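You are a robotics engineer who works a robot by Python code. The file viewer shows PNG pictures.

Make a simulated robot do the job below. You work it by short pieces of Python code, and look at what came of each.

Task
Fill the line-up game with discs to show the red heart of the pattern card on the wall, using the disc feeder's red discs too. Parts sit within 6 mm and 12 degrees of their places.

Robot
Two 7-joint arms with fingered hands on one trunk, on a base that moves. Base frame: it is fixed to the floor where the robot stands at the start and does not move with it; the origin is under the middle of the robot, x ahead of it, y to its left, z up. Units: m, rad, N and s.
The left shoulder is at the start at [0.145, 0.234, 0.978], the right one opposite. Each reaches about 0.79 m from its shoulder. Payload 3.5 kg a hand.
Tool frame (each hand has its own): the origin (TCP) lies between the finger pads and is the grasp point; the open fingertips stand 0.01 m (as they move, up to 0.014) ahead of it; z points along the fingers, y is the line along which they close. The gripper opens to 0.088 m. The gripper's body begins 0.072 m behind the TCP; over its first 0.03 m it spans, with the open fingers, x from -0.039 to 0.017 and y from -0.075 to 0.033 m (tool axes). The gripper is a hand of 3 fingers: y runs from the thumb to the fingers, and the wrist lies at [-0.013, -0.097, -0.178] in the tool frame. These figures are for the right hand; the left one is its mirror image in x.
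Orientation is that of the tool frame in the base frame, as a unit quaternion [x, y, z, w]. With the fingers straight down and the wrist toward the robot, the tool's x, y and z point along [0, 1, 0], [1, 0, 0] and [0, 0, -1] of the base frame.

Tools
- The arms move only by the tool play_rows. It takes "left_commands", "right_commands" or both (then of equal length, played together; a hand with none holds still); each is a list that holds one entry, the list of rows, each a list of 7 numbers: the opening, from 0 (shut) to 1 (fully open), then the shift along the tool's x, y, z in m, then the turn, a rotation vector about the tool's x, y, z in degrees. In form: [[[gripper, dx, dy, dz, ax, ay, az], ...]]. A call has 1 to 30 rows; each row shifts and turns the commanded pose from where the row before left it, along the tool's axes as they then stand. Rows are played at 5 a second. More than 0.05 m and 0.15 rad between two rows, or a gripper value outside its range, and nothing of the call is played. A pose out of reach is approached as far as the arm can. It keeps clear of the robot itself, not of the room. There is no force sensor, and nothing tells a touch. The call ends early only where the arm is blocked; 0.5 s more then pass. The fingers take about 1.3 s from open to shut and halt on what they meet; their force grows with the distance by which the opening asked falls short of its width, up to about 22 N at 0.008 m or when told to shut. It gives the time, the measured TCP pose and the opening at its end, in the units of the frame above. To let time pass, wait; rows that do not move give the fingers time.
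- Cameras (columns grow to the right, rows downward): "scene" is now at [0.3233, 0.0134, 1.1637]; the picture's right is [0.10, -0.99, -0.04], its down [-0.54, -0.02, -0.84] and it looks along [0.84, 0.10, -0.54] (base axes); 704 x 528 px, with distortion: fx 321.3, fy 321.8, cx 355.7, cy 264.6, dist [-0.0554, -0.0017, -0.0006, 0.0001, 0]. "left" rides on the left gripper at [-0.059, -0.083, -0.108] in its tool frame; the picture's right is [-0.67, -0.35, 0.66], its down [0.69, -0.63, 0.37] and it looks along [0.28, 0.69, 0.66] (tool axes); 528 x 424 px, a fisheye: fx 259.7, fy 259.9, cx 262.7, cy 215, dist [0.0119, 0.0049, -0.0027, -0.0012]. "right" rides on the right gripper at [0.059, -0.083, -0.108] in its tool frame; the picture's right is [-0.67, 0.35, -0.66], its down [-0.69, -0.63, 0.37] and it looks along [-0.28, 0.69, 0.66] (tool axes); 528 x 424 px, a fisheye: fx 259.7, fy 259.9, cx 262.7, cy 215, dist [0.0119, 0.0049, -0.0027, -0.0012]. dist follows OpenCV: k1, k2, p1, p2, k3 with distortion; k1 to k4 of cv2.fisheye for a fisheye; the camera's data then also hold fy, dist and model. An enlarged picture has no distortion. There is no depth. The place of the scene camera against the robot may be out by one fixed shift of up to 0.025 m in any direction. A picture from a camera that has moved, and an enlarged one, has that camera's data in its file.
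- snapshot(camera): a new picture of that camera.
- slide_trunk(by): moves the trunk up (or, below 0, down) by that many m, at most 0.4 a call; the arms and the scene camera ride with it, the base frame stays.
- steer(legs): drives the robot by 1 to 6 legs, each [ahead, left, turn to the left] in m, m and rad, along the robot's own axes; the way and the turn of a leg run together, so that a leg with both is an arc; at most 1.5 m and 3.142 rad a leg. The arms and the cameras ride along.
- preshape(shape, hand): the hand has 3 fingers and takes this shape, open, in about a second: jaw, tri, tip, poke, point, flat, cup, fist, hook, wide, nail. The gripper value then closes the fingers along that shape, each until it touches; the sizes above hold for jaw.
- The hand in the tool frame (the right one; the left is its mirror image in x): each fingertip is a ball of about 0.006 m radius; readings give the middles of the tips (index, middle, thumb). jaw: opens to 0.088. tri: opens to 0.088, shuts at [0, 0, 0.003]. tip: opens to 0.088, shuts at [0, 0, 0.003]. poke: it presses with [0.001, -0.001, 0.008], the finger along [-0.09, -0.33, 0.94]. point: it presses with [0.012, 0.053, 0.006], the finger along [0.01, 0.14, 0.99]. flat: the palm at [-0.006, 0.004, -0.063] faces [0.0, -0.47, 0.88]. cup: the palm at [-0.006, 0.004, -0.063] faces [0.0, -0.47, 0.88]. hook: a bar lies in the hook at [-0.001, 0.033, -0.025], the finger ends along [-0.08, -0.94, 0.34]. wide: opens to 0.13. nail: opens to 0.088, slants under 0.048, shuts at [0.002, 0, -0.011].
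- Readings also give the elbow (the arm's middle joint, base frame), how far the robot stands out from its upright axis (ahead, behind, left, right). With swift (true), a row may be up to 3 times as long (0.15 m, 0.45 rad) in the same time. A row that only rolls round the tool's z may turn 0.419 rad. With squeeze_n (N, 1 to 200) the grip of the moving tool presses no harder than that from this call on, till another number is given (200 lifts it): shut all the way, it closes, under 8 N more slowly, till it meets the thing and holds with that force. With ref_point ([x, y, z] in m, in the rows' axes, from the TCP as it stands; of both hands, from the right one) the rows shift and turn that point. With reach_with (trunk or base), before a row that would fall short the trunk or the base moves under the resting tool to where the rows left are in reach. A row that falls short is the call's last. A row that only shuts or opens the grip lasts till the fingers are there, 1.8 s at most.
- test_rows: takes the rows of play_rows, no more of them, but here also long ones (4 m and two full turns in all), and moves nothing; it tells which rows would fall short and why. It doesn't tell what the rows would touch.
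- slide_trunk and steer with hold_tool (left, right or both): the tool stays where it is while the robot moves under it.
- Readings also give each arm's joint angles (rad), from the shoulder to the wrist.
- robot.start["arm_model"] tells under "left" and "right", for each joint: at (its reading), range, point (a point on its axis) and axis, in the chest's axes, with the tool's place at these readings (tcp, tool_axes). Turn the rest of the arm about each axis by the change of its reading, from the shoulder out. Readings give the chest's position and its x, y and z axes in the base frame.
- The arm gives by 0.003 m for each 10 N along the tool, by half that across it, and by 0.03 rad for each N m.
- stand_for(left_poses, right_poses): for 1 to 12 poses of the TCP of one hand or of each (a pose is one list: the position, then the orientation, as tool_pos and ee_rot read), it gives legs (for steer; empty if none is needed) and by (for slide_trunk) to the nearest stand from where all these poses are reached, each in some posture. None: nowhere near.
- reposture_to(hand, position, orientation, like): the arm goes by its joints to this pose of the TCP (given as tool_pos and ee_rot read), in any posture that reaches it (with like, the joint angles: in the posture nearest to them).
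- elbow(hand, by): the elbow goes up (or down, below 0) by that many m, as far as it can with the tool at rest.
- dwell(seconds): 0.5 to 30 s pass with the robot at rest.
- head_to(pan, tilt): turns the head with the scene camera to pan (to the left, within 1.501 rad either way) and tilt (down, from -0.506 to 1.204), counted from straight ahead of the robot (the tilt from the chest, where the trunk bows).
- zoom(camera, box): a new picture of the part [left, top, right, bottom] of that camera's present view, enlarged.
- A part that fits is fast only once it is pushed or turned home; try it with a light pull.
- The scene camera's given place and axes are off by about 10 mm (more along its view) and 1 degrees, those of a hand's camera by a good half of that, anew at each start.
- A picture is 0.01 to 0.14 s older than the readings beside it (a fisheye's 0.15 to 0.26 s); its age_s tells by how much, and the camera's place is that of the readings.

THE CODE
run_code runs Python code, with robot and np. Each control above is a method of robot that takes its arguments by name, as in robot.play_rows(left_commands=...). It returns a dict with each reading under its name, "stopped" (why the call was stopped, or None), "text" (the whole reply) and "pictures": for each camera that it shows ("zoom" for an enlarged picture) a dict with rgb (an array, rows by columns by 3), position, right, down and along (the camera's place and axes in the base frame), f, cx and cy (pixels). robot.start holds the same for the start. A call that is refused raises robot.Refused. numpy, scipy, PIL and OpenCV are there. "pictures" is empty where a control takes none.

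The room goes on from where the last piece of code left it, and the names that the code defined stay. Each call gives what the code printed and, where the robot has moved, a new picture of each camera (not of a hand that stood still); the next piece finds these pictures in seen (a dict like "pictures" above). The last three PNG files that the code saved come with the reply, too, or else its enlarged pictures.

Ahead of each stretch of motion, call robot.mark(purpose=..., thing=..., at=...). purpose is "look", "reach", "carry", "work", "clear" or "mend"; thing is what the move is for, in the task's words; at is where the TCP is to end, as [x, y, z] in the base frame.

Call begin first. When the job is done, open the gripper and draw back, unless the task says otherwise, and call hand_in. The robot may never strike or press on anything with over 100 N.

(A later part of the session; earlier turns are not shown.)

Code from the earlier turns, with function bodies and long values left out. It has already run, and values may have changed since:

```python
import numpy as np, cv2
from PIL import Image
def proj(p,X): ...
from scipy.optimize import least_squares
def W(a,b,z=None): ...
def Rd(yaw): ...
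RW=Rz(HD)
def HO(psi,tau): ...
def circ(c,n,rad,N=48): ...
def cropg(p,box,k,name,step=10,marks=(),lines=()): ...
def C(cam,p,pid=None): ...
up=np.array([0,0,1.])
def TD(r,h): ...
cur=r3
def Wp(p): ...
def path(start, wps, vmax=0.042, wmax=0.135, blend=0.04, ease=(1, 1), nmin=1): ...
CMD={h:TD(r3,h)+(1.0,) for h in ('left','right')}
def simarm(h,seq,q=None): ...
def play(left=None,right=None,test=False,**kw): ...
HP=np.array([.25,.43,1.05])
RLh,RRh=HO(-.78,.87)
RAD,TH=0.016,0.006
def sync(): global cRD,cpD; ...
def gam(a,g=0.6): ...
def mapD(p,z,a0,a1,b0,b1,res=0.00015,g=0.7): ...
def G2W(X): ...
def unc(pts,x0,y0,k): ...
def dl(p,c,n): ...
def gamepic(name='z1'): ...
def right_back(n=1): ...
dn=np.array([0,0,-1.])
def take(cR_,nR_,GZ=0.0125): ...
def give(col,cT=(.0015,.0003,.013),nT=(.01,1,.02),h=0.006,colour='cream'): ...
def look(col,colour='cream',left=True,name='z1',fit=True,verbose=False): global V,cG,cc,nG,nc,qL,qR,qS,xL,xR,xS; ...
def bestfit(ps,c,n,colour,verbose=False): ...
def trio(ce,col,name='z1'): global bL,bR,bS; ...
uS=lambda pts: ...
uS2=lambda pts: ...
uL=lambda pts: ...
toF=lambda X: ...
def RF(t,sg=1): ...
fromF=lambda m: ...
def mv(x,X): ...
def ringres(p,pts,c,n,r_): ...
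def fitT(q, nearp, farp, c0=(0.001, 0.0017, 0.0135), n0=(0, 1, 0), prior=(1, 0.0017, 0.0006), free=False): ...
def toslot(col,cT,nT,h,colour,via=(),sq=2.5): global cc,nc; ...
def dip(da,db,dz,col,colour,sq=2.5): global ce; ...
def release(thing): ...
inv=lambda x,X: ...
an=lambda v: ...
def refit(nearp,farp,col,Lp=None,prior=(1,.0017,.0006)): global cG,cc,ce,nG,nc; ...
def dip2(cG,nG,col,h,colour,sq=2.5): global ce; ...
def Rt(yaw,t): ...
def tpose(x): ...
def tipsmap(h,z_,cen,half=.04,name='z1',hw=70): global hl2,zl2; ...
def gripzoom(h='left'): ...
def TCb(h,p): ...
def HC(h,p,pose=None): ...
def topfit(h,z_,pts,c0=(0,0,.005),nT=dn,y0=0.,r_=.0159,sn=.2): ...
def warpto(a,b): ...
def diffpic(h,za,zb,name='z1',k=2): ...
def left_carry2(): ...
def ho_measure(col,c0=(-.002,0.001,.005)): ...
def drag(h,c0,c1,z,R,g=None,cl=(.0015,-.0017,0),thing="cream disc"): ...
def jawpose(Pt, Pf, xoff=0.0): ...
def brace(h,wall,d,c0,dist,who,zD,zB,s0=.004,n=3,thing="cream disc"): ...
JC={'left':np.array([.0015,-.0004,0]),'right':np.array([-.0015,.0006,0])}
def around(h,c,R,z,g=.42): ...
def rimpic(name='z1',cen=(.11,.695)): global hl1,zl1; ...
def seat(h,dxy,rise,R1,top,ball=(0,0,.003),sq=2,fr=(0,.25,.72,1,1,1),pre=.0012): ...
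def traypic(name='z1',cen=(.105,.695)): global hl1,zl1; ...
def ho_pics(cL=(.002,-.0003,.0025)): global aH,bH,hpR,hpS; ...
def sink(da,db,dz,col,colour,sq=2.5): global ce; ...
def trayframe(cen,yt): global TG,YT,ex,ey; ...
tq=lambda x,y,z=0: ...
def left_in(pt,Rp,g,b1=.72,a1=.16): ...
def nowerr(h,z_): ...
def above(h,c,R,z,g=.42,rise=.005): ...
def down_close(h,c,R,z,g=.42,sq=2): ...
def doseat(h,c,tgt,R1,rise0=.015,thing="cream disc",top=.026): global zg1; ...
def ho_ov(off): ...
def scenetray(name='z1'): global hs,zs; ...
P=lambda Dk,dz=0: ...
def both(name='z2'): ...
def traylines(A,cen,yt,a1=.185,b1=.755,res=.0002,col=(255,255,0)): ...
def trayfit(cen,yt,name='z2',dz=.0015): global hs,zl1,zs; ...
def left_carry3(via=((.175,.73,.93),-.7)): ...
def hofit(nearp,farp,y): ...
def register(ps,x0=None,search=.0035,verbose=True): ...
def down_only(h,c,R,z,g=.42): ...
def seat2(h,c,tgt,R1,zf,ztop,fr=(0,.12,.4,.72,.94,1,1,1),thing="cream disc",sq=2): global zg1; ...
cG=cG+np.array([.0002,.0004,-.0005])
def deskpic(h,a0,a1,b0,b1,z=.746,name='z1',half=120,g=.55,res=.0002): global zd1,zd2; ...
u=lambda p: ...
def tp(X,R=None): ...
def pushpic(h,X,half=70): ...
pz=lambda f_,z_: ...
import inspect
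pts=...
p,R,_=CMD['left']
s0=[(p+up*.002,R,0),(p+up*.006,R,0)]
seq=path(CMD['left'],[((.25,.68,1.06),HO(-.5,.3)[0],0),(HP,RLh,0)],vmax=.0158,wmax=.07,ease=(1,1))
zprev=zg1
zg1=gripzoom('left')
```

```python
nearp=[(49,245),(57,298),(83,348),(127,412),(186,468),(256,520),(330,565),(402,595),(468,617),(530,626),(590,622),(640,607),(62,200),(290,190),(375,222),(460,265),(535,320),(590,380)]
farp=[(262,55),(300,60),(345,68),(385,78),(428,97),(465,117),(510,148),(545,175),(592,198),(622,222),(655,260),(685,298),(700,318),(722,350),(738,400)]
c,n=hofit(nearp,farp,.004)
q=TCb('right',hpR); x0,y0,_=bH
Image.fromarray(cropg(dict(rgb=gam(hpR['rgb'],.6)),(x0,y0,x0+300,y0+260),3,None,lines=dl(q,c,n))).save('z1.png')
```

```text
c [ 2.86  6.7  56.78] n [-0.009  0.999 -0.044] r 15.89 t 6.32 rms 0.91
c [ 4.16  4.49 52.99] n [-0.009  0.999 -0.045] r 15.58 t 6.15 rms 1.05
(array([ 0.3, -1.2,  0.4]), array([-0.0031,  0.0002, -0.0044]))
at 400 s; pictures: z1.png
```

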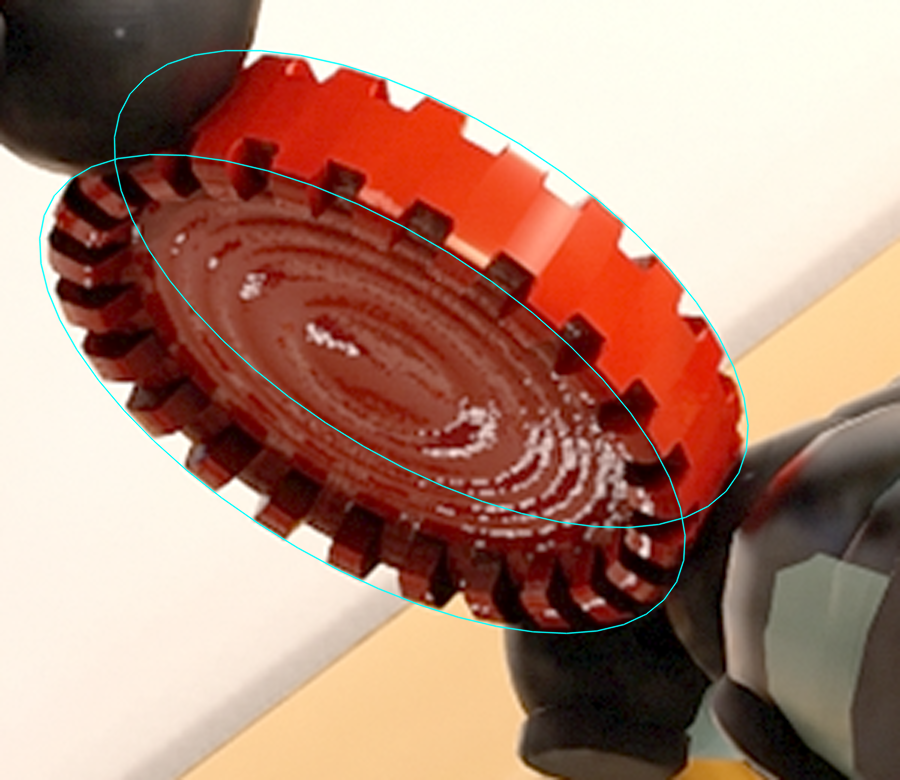

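```python
pl,Rl=TD(cur,'left'); pr,Rr=TD(cur,'right'); X=pl+Rl@np.array([.00236,-.00155,.004]); print(np.round(Rr.T@(X-pr)*1e3,1), np.round(-Rr.T@Rl[:,2],3))
print(np.round(RRh,2)); print(np.round(RLh,2)); print(globals().get('HOFF'))
for h in ('left','right'):
    z_=gripzoom(h); print(h,nowerr(h,z_))
c,n=hofit(nearp,farp,.0056)
qs=C('scene',hpS); Xw=W(*(pr+Rr@c)); u2=proj(qs,Xw); x1,y1=int(u2[0]-100),int(u2[1]-130)
L=dl(qs,Xw,RW@Rr@n)
for hh,(pp,RR) in (('left',(pl,Rl)),('right',(pr,Rr))):
    for t_ in cur[hh+'_fingertips']:
        Y=W(*(pp+RR@np.array(t_))); L.append(proj(qs,circ(Y,(Y-qs['position'])/np.linalg.norm(Y-qs['position']),.0063,40)))
Image.fromarray(cropg(dict(rgb=gam(hpS['rgb'],.6)),(x1,y1-40,x1+300,y1+260),3,None,lines=L)).save('z1.png')
```

```text
[ 5.4  4.9 53.2] [-0.002  1.     0.   ]
[[-0.71  0.54  0.45]
 [ 0.7   0.54  0.46]
 [-0.    0.64 -0.76]]
[[ 0.45  0.71 -0.54]
 [ 0.46 -0.7  -0.54]
 [-0.76  0.   -0.64]]
[ 0.0018 -0.0003  0.0036]
left (array([ 0. ,  2.8, -0.3]), array([-0.0005,  0.0017, -0.0008]))
right (array([ 0.3, -1.2,  0.4]), array([-0.0031,  0.0002, -0.0044]))
c [ 2.85  6.71 56.8 ] n [-0.009  0.999 -0.044] r 15.89 t 6.33 rms 0.91
c [ 3.33  5.89 55.4 ] n [-0.009  0.999 -0.045] r 15.79 t 6.25 rms 0.92
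(array([ 0.3, -1.2,  0.4]), array([-0.0031,  0.0002, -0.0044]))
at 400 s; pictures: z1.png
```

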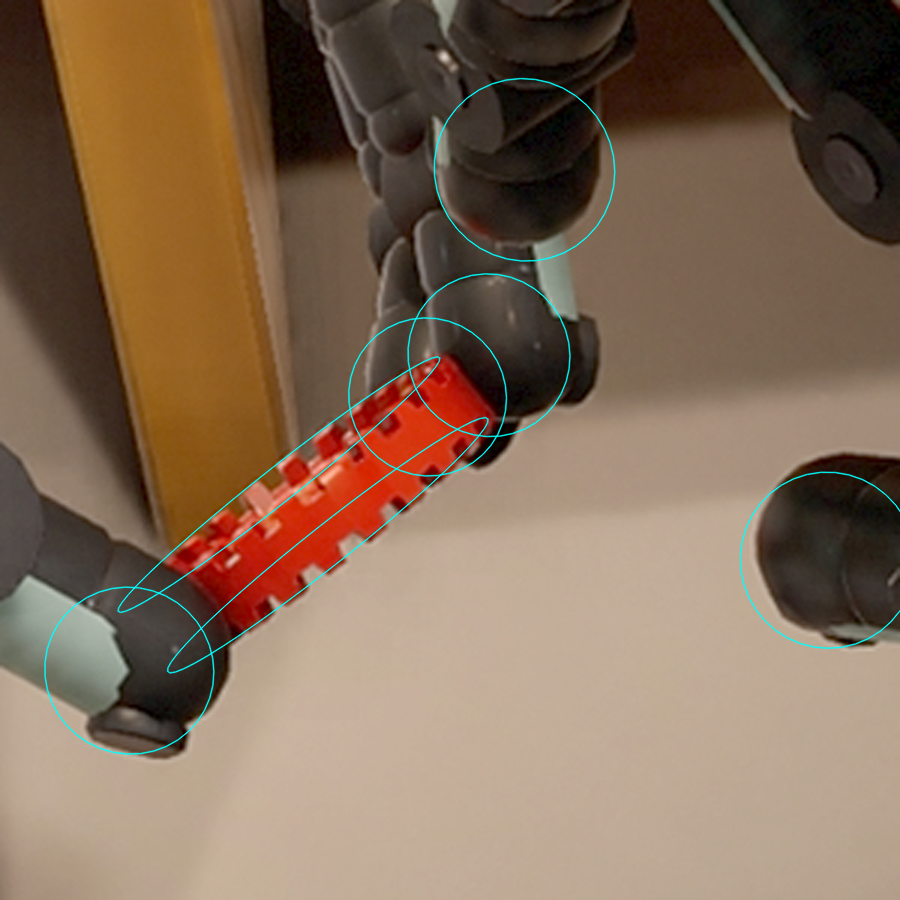

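```python
take((.0039,.0051,.0540),(-.005,1,-.02),GZ=.0122)
```

```text
right t=401.2 [0.2437 0.4272 1.0532] err [ 0.8 -1.2  0.2] open 0.0231 tips [0.0, 0.0167, 0.0019] [0.0001, -0.0181, 0.0037] q [ 0.77  0.68 -0.75  2.18  0.61 -0.89  0.89]
right t=402.7 [0.2439 0.4272 1.0533] err [ 1.  -1.2  0.3] open 0.0044 tips [0.0015, 0.0077, 0.0031] [-0.0001, -0.0085, 0.0019] q [ 0.77  0.68 -0.75  2.18  0.61 -0.89  0.89]
at 403 s; pictures: scene, right, z1.png
```

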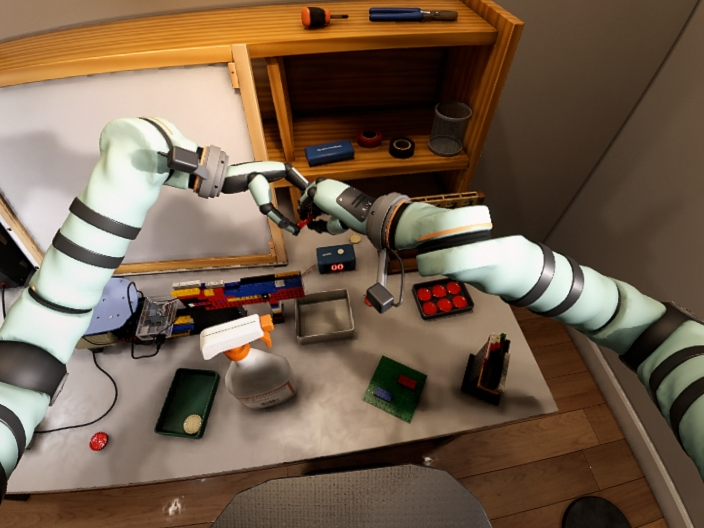

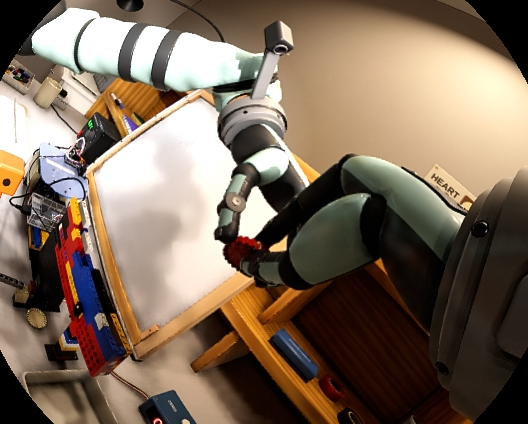

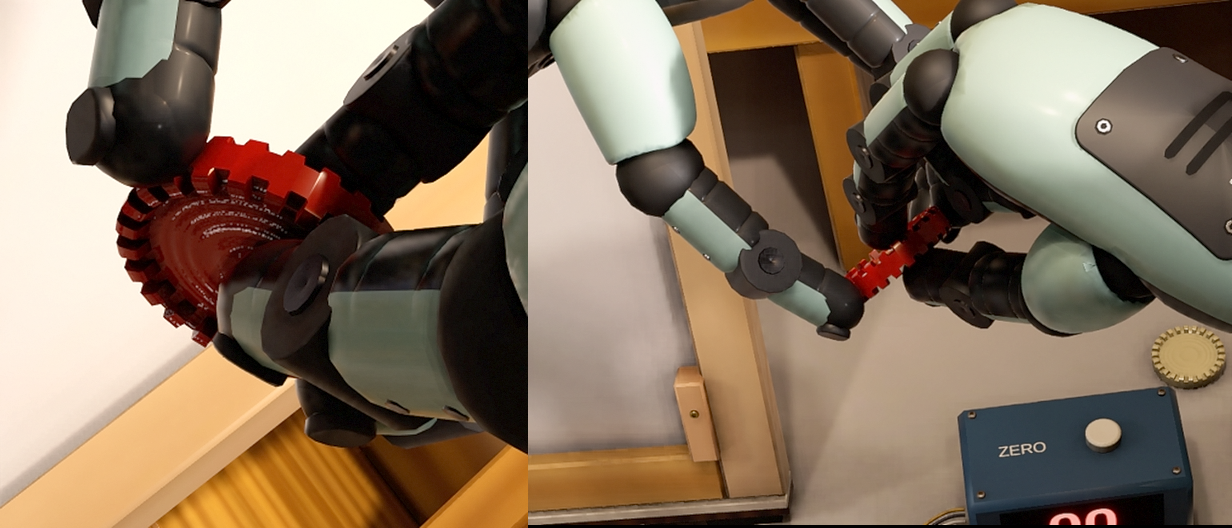

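```python
give(1,cT=(0,.0016,.014),nT=(.05,1,.04),h=.005,colour='red')
look(1,'red',fit=False); trio(G2W(cG),1,'z2')
```

```text
left t=405.2 [0.2786 0.4625 1.0469] err [-1.2  2.4  0.5] open 0.0408 tips [-0.0051, 0.026, 0.0042] [0.0002, -0.0284, 0.0031] q [ 0.89  0.57 -0.36  1.5   2.12 -1.6   0.73]
right 11 rows; bottle 0.095 margin 0.33 err 0.0002 |q6| 0.92 dq 0.12 [ 1.02  0.63 -0.73  1.48  1.05 -1.58  1.29] elbow [0.07 0.07 1.08]
right t=408.0 [0.3915 0.25   0.9546] err [-1.2 -0.1 -1.5] open 0.0044 tips [0.0015, 0.0077, 0.0031] [-0.0001, -0.0085, 0.0019] q [ 1.03  0.63 -0.73  1.48  1.05 -1.58  1.29]
disc mm [ 1.63 -0.58 18.72] n [ 0.002  1.    -0.008] foot w -0.70 h 2.72 med 0.00
at 408 s; pictures: scene, right, left, z1.png, z2.png
```

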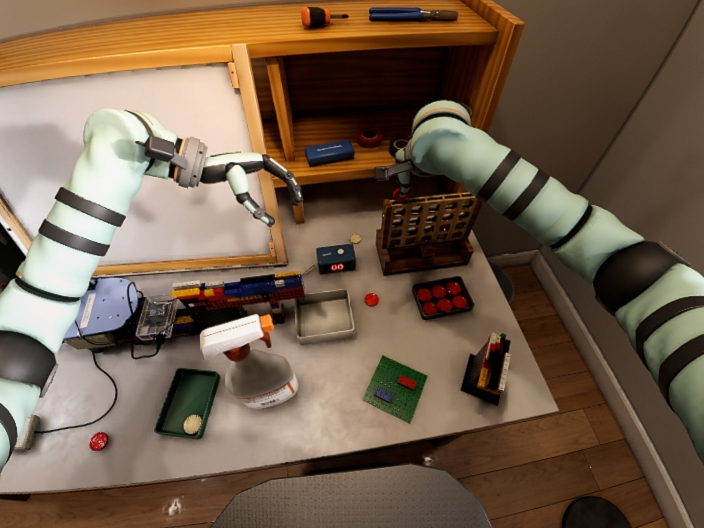

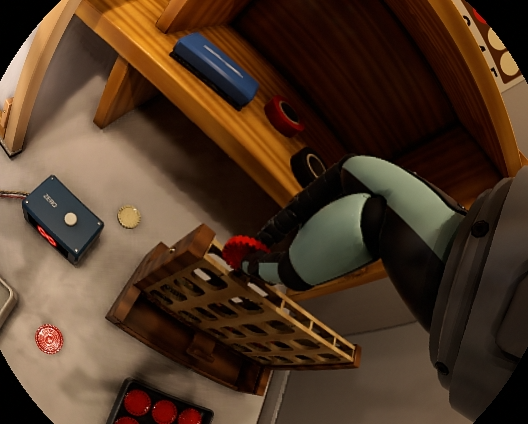

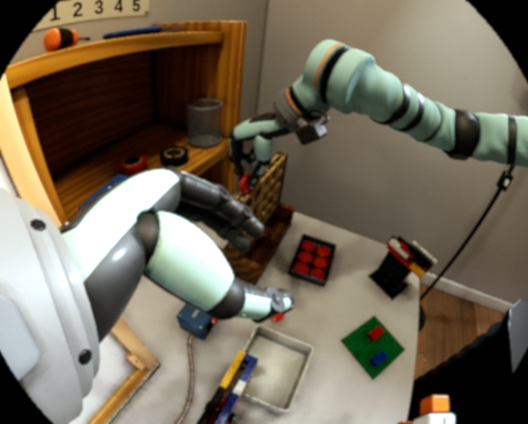

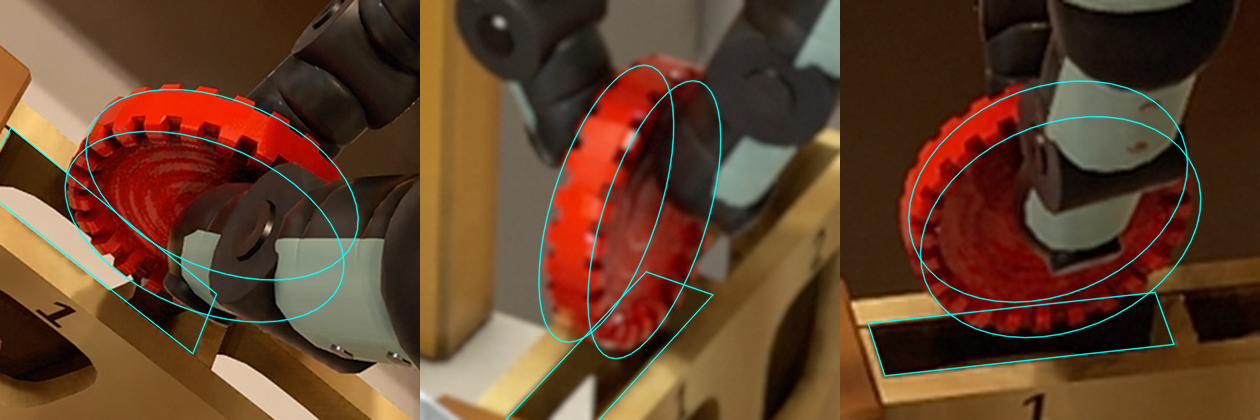

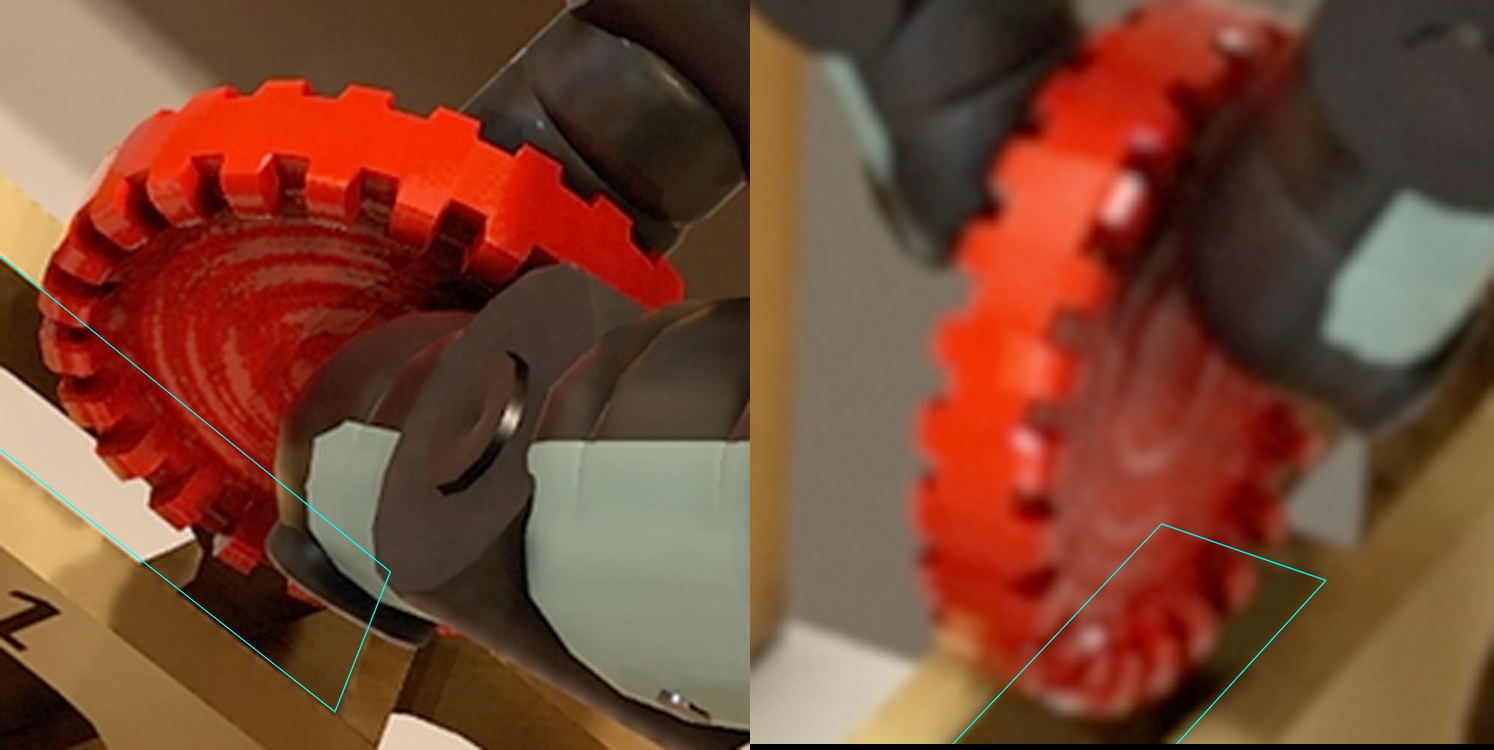

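```python
nearp=[(40,300),(42,345),(58,400),(98,455),(125,478),(152,505),(178,527),(220,556),(248,572),(290,594),(50,262),(90,210),(150,185),(222,178),(262,175),(308,180),(345,187),(397,207),(437,220),(485,250)]
farp=[(108,152),(160,111),(220,88),(262,81),(302,80),(350,85),(390,92),(440,107),(478,122),(527,145),(558,166),(603,197),(630,220),(665,253),(682,275)]
Lp=[(1040,95),(1000,152),(958,238),(935,325),(920,410),(913,490),(920,570),(936,635),(1060,706),(1110,715),(1165,695),(1210,645),(1250,585),(1285,520),(1318,440)]
refit(nearp,farp,1,Lp=Lp)
```

```text
c [ 0.48  1.24 13.04] n [0.022 0.999 0.04 ] r 15.96 t 5.94 rms 0.61
R  u 1.13 w -0.95 n [ 0.031  0.999 -0.008] foot w -1.08 h 3.67
RL u 0.83 w -1.85 n [ 0.03   1.    -0.004] foot w -1.91 h 4.68
at 408 s; pictures: z1.png
```

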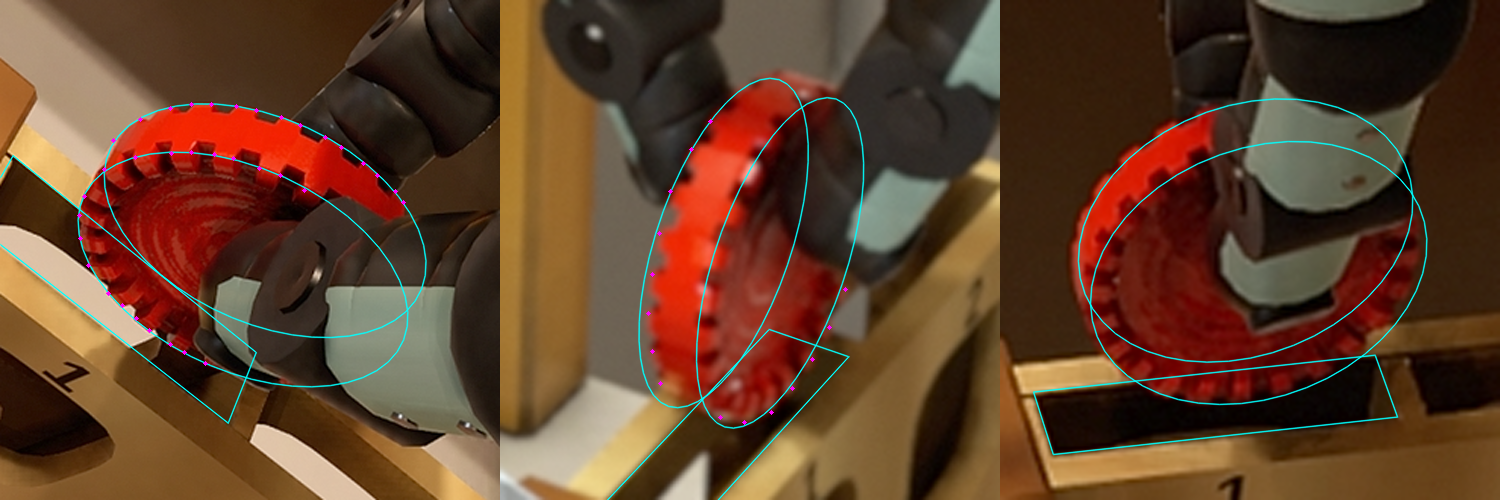

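```python
cG=np.array([-.074+.0010,-.0015,RAD+.0042]); nG=np.array([.03,1,-.006]); nG/=np.linalg.norm(nG)
dip2(cG,nG,1,-.003,'red')
```

```text
corr [ 1.36  0.92 -7.21] [-0.    -0.006  0.03 ]
right t=409.1 [0.3925 0.2493 0.9483] err [-1.5 -1.7 -0.6] open 0.0044 tips [0.0015, 0.0077, 0.0031] [-0.0001, -0.0085, 0.0019] q [ 1.02  0.63 -0.73  1.47  1.03 -1.54  1.25]
disc mm [ 0.06  0.19 14.63] n [0.001 1.    0.003] foot w 0.24 h -1.37 med 0.00
at 409 s; pictures: scene, right, z1.png, z2.png
```

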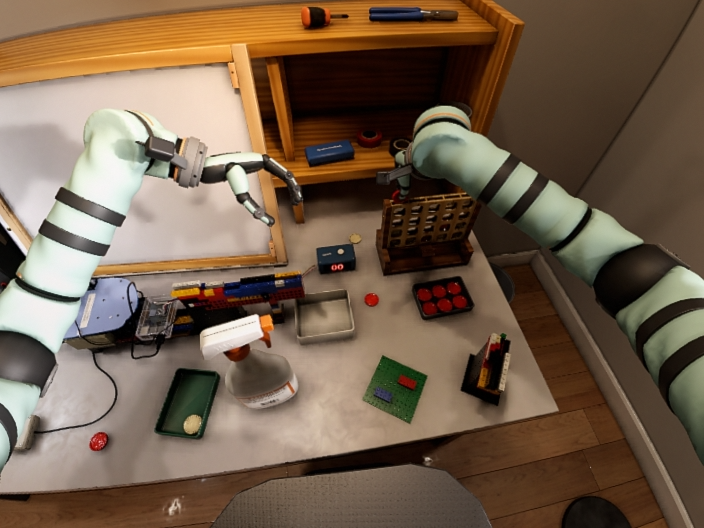

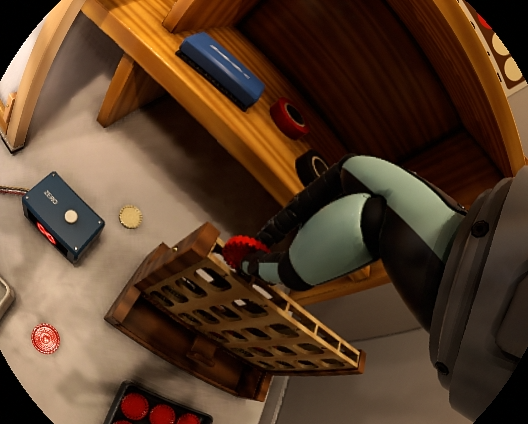

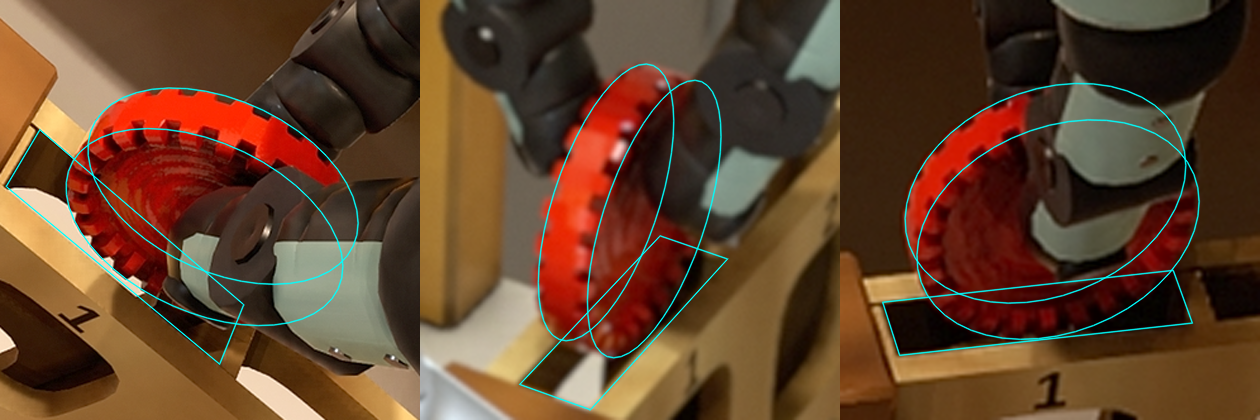

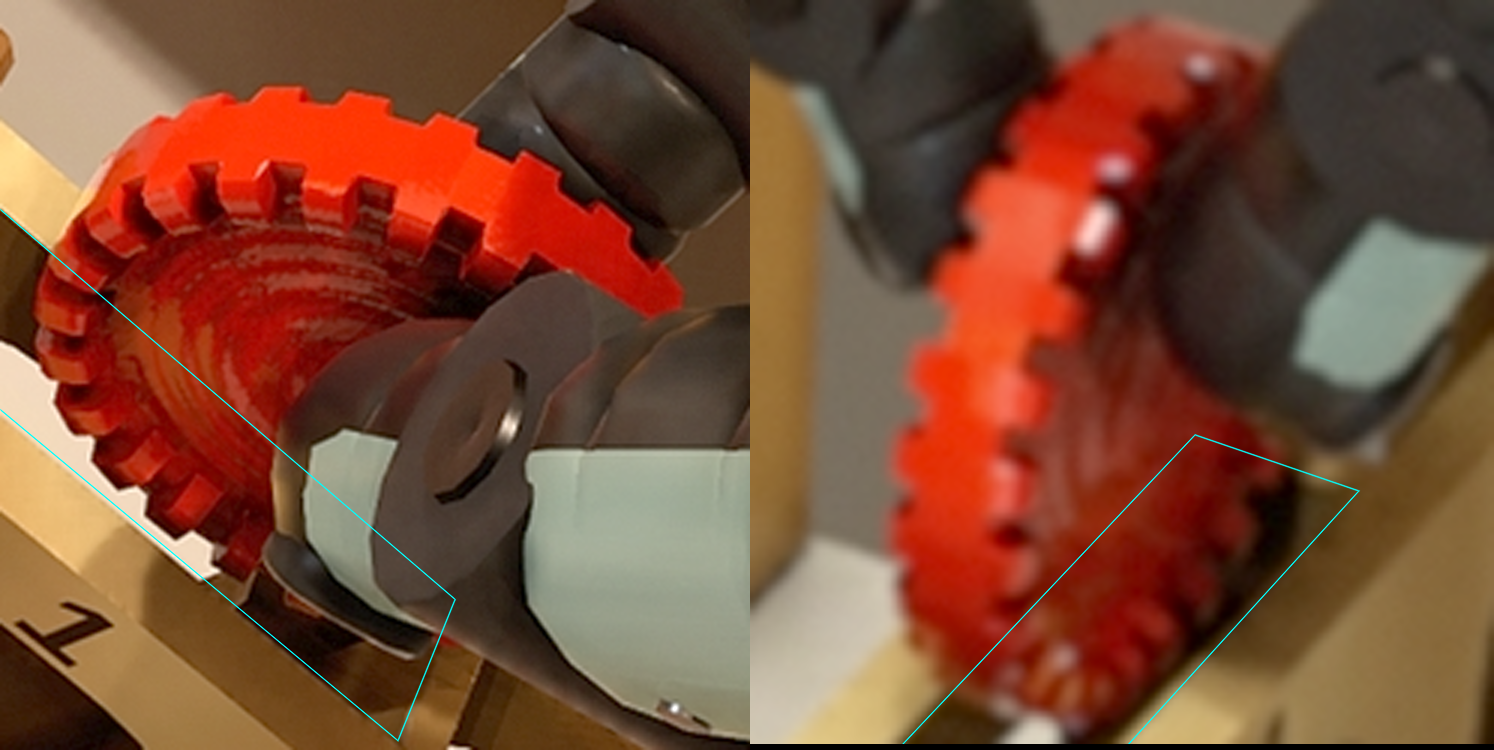

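```python
nearp=[(35,305),(36,350),(54,405),(92,460),(120,487),(148,510),(175,535),(215,565),(243,580),(46,268),(86,216),(146,191),(218,185),(258,181),(304,186),(342,193),(394,213),(434,226),(482,256)]
farp=[(105,158),(158,117),(218,93),(262,87),(302,86),(348,91),(388,98),(438,113),(476,128),(525,151),(556,172),(601,203),(628,226),(663,259),(682,281)]
Lp=[(1008,125),(972,180),(932,270),(908,360),(893,440),(890,520),(898,600),(915,660),(1090,730),(1140,700),(1185,650),(1225,595),(1260,530)]
refit(nearp,farp,1,Lp=Lp)
```

```text
c [ 0.53  1.25 13.03] n [0.024 0.999 0.041] r 15.96 t 5.91 rms 0.64
R  u 0.02 w 0.20 n [-0.001  1.     0.003] foot w 0.24 h -1.36
RL u 0.66 w 1.13 n [-0.002  1.    -0.013] foot w 0.92 h -2.65
at 409 s; pictures: z1.png
```

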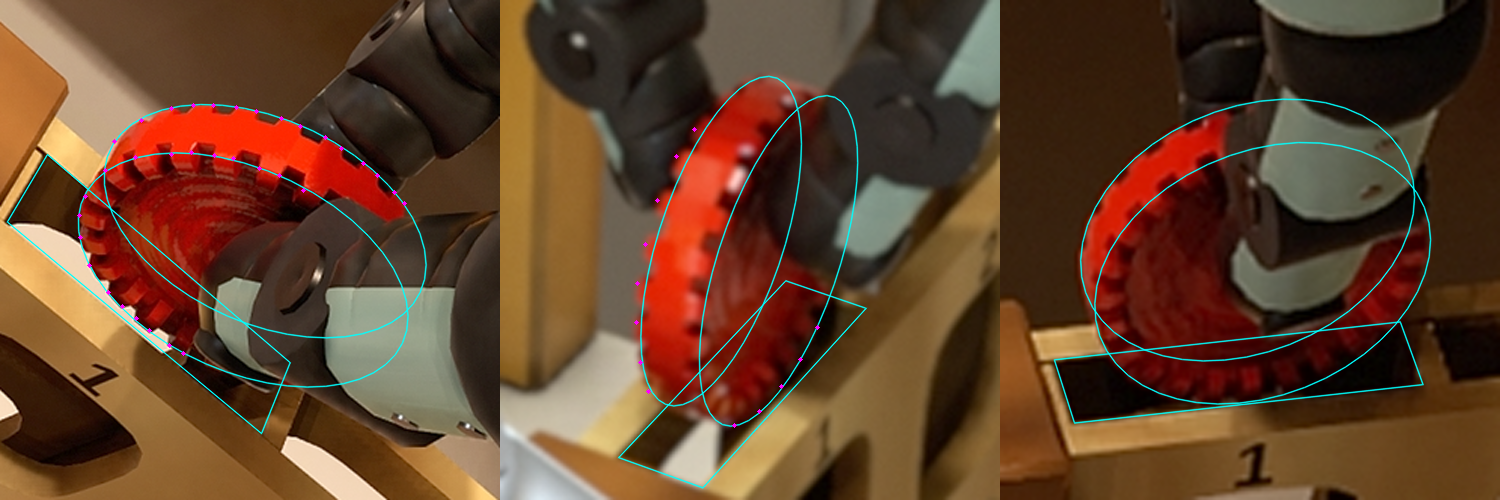

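```python
sink(-.0005,0.0003,-.0140,1,'red')
```

```text
right t=410.1 [0.3944 0.2502 0.9356] err [ 0.8 -1.1  0.7] open 0.0044 tips [0.0015, 0.0077, 0.0031] [-0.0001, -0.0085, 0.0019] q [ 1.    0.62 -0.74  1.45  1.   -1.5   1.24]
disc mm [-0.54  1.22  0.89] n [ 0.002  1.    -0.   ] foot w 1.21 h -15.11 med 0.00
at 410 s; pictures: scene, right, z1.png
```

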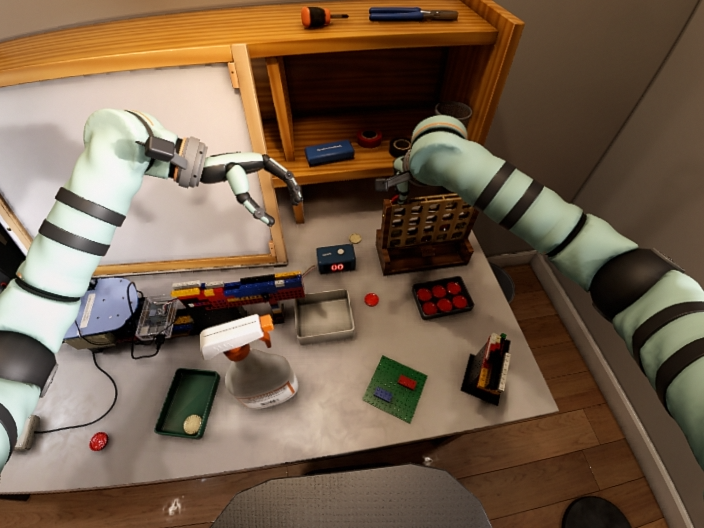

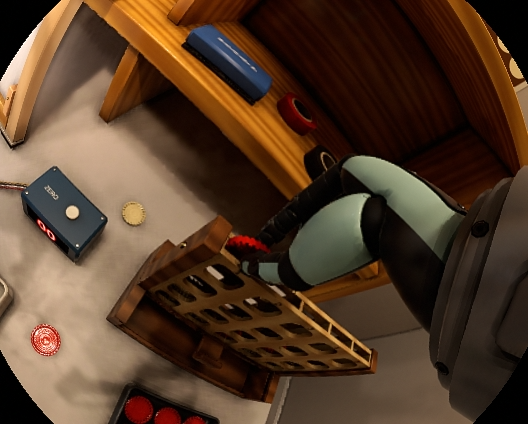

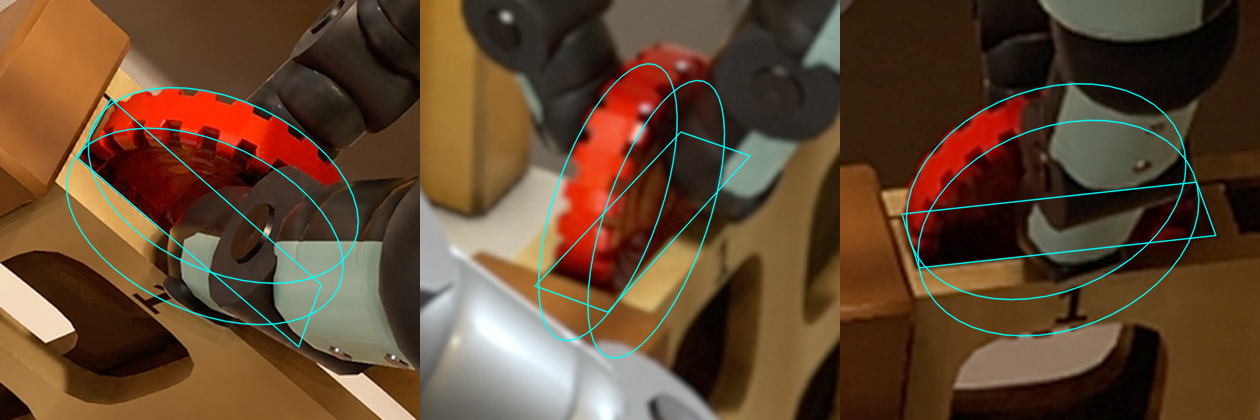

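```python
s1=release("red disc"); play(right=s1[:2]); gamepic()
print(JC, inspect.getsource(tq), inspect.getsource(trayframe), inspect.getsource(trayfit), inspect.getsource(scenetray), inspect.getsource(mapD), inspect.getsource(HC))
```

```text
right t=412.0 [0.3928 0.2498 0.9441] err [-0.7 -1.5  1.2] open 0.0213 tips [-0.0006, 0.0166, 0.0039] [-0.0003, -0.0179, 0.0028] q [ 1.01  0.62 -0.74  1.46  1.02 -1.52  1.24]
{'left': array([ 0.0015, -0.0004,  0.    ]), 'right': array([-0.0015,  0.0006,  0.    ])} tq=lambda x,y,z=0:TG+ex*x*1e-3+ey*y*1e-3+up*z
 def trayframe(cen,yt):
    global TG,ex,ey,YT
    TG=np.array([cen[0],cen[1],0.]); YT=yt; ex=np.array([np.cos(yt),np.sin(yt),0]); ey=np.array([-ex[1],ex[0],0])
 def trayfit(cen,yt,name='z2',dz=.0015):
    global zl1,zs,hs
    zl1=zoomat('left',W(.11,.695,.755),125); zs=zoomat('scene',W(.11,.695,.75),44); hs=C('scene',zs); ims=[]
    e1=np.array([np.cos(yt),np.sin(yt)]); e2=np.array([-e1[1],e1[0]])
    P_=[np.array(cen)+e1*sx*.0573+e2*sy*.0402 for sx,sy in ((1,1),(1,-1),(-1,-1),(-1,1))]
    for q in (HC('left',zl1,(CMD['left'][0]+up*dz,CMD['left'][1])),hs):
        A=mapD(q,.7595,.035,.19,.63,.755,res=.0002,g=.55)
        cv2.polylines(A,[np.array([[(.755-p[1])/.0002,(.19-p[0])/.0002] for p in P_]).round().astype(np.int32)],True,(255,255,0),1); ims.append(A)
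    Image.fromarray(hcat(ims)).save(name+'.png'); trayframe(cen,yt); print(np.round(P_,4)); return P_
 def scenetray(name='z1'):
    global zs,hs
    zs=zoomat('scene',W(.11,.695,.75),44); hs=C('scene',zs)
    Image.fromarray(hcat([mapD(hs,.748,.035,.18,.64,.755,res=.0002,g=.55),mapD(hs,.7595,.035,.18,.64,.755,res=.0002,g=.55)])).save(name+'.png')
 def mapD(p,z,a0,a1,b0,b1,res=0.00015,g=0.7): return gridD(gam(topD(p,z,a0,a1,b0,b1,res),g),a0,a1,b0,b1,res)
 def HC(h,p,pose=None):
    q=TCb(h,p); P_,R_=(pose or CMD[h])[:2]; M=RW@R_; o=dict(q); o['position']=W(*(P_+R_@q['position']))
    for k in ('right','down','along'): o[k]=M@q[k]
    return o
at 412 s; pictures: scene, right, z1.png
```

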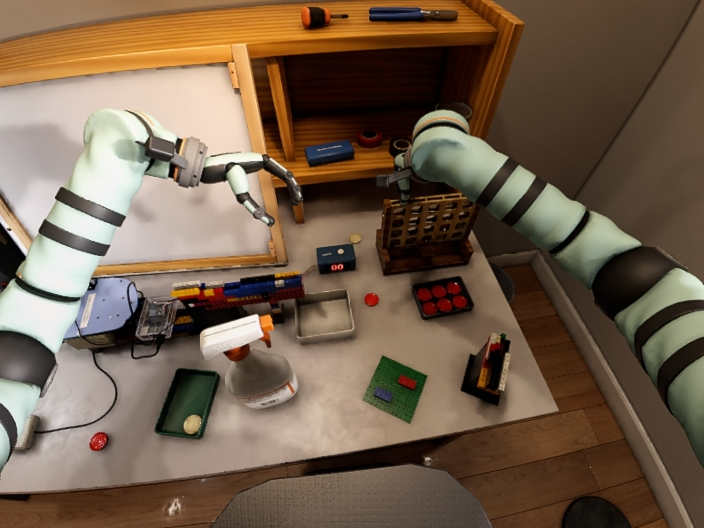

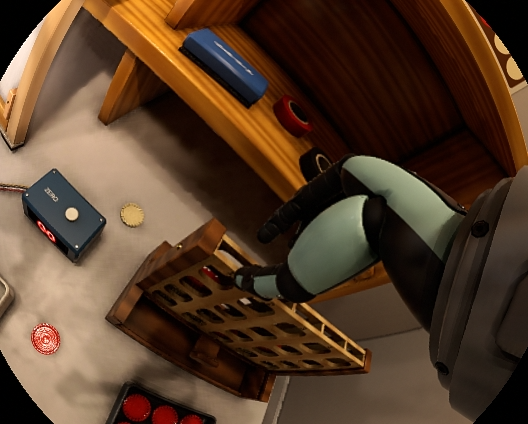

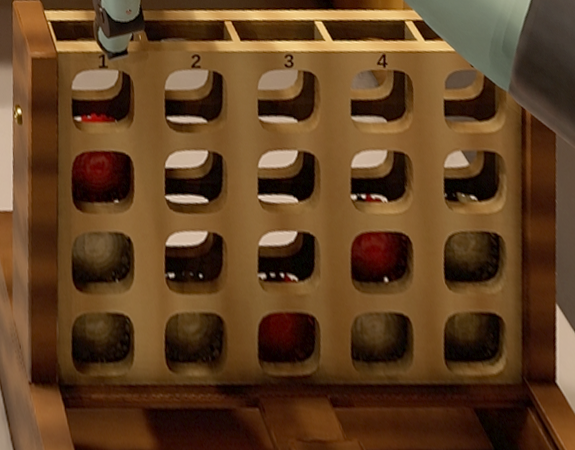

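```python
Rp=Rd(-1.015); c2=np.array([.0672,.8580]); pt=np.array([*c2,.7585])-Rp@JC['left']; g=.42
robot.mark(purpose="reach", thing="red disc on the desk", at=Wp(pt-up*.009)); sync()
seqL=[(p,R,g) for p,R,_ in path(CMD['left'],[((.25,.68,1.06),HO(-.6,.3)[0],g),((.14,.79,.93),Rd(-.9),g),(pt+np.array([.004,-.003,.045]),Rp,g),(pt,Rp,g)])]; simarm('left',seqL)
play(left=seqL,right=right_back(12))
deskpic('left',.02,.12,.80,.91,z=.7485)
```

```text
left 17 rows; bottle 0.127 margin 0.41 err 0.0000 |q6| 1.60 dq 0.17 [-0.29  0.55  0.43  1.72  1.81 -1.72 -0.84] elbow [-0.24  0.84  0.96]
left t=416.4 [0.0644 0.8598 0.7595] err [-1.7  2.9  1. ] open 0.0372 tips [-0.0055, 0.0242, 0.0031] [-0.0001, -0.0248, 0.0026] q [-0.27  0.55  0.44  1.71  1.81 -1.74 -0.83]
right t=416.4 [0.2268 0.4027 1.0813] err [ 2.9 -1.  -0.2] open 0.0213 tips [-0.0006, 0.0166, 0.0039] [-0.0003, -0.0179, 0.0028] q [ 0.74  0.73 -0.63  2.29  0.79 -0.99  0.84]
(array([-0.4,  3.6,  1. ]), array([-0.0056,  0.0035, -0.0017]))
at 416 s; pictures: scene, right, left, z1.png
```

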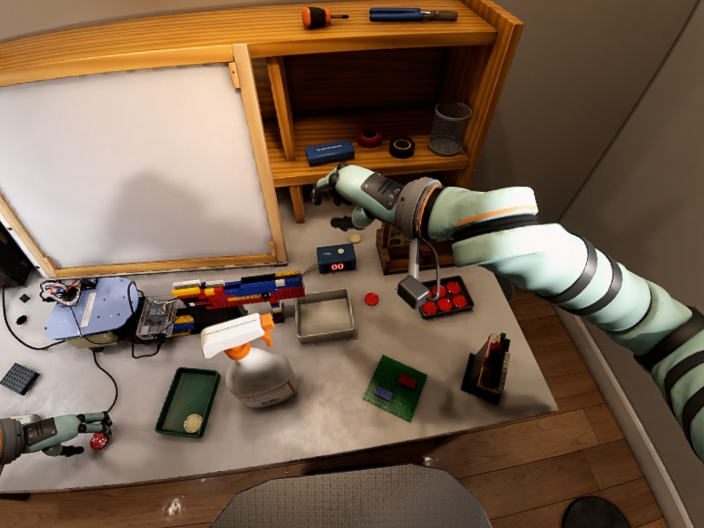

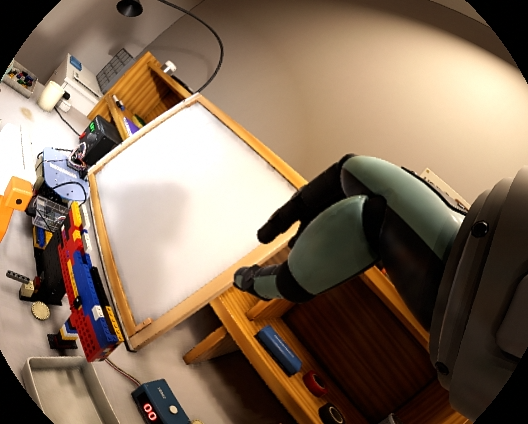

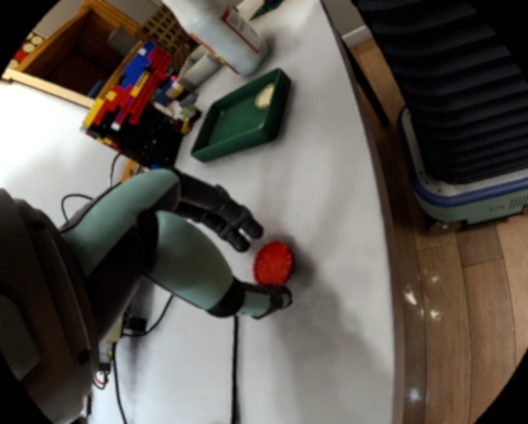

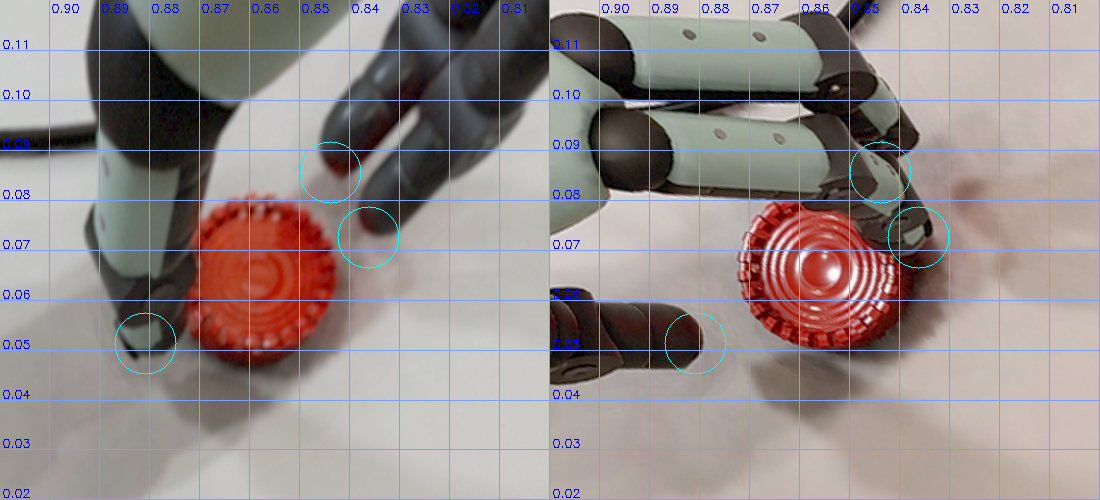

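```python
down_only('left',(.0668,.8565),Rp,.7490,g=.42)
zg0=gripzoom('left'); print(nowerr('left',zg0)); Image.fromarray(cropg(dict(rgb=gam(zg0['rgb'],.55)),(0,0,528,528),2,None)).save('z1.png')
```

```text
left t=417.6 [0.066  0.8557 0.7495] err [0.3 0.3 0.5] open 0.0373 tips [-0.0055, 0.0242, 0.0031] [0.0013, -0.0243, 0.0035] q [-0.26  0.53  0.44  1.69  1.79 -1.73 -0.86]
(array([1.3, 0.7, 0.7]), array([-0.0011,  0.0038, -0.0024]))
at 418 s; pictures: scene, left, z1.png
```

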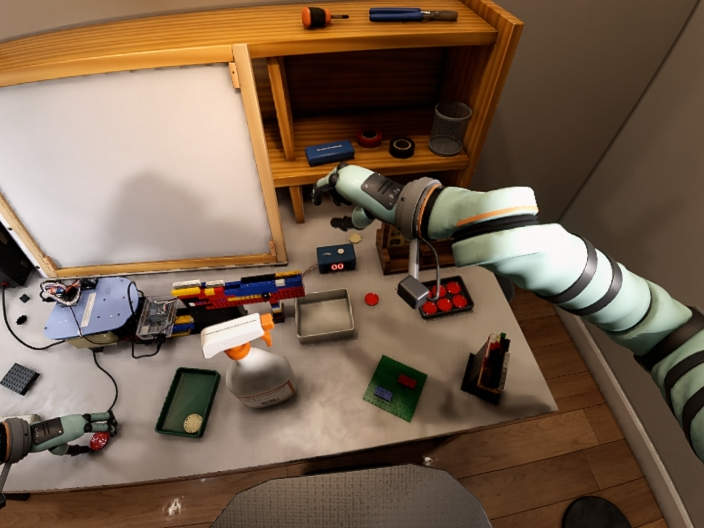

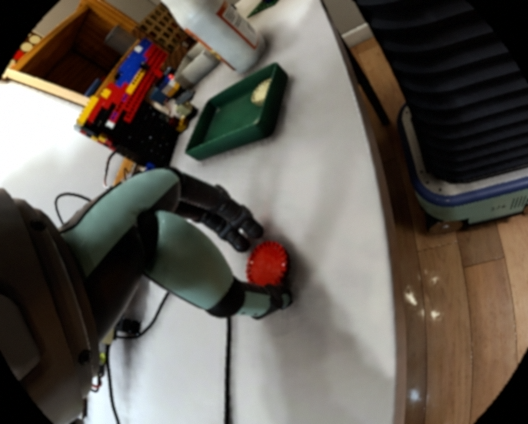

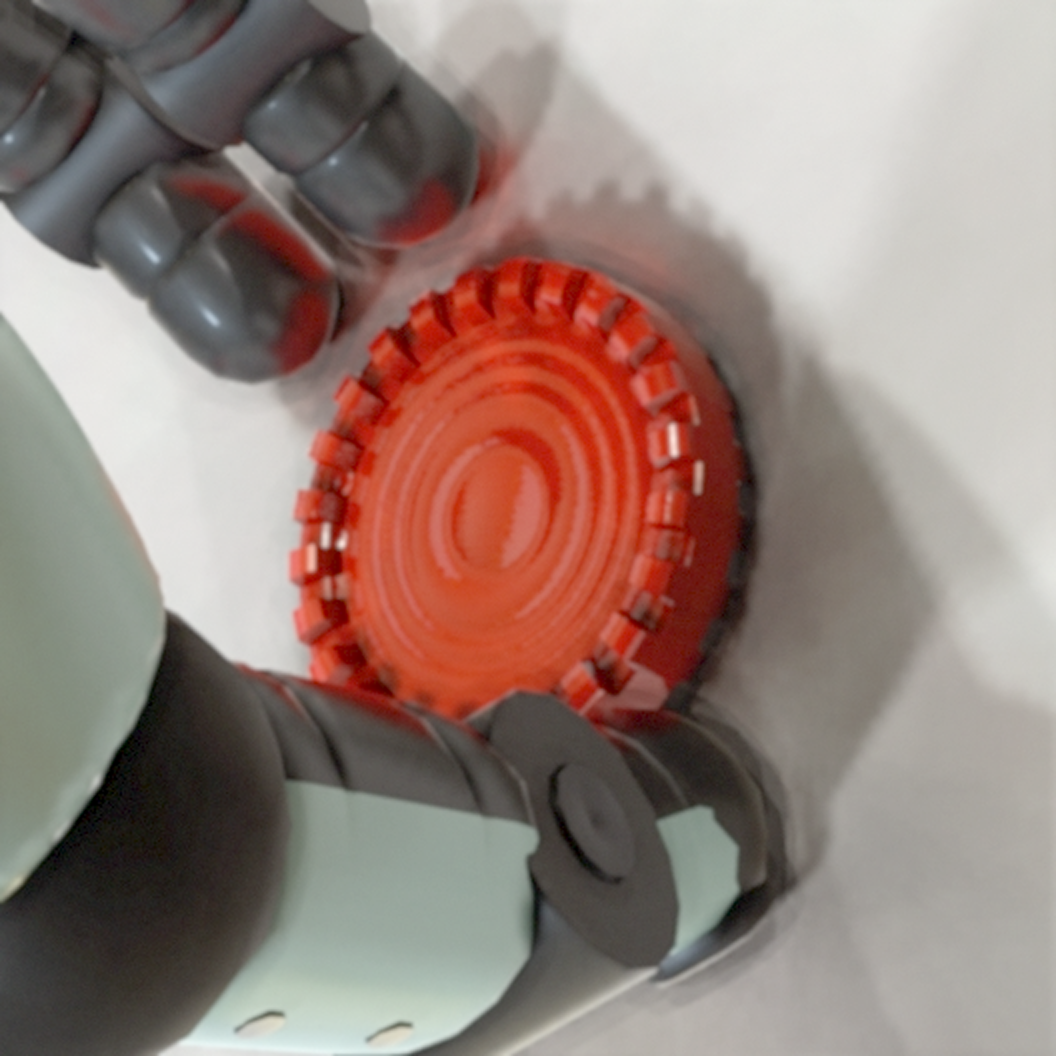

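```python
pts=[(312,665),(294,618),(291,562),(297,503),(314,445),(338,390),(372,342),(412,305),(455,280),(500,263),(545,262),(590,275),(628,298),(660,340),(682,390),(691,450),(688,510),(670,575),(645,630),(603,690)]
c,n=topfit('left',zg0,unc(pts,0,0,2),y0=-.0012)
q=TCb('left',zg0)
so=least_squares(lambda x:ringres(q,unc(pts,0,0,2),x+dn*.0029,dn,.01575),[0,0,.007],x_scale=1e-3); print(np.round(so.x*1e3,2),np.sqrt((so.fun**2).mean()))
print(cur['left_fingertips'])
```

```text
disc in tool [ 0.28 -1.12  6.44] [-0.036 -0.003 -0.999] r 15.39 rms 0.68
[ 0.78 -0.67  7.23] 1.130913056896194
[[-0.0055, 0.0242, 0.0031], [0.0095, 0.0246, 0.0032], [0.0013, -0.0243, 0.0035]]
at 418 s; pictures: none, as the robot has not moved
```

```python
p,R,_=CMD['left']; p=p-up*.0008+R@np.array([-.0005,0,0])
play(left=[(p,R,.42),(p,R,0),(p,R,0),(p+up*.0003,R,0)],squeeze_n=2)
zg1=gripzoom('left'); print(nowerr('left',zg1),cur['left_fingertips']); Image.fromarray(cropg(dict(rgb=gam(zg1['rgb'],.55)),(0,0,528,528),2,None)).save('z1.png')
P_=trayfit((.115,.694),-.23,dz=.001)
```

```text
left t=418.9 [0.066  0.8553 0.7497] err [0.7 0.2 1.2] open 0.0271 tips [-0.0053, 0.0183, 0.0029] [0.0005, -0.0224, 0.0033] q [-0.26  0.53  0.44  1.69  1.79 -1.73 -0.86]
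(array([1.7, 0.5, 1.3]), array([-0.0015,  0.003 , -0.0025])) [[-0.0053, 0.0183, 0.0029], [0.0093, 0.0171, 0.0037], [0.0005, -0.0224, 0.0033]]
[[0.18   0.7201]
 [0.1616 0.6418]
 [0.05   0.6679]
 [0.0684 0.7462]]
at 419 s; pictures: scene, left, z1.png, z2.png
```

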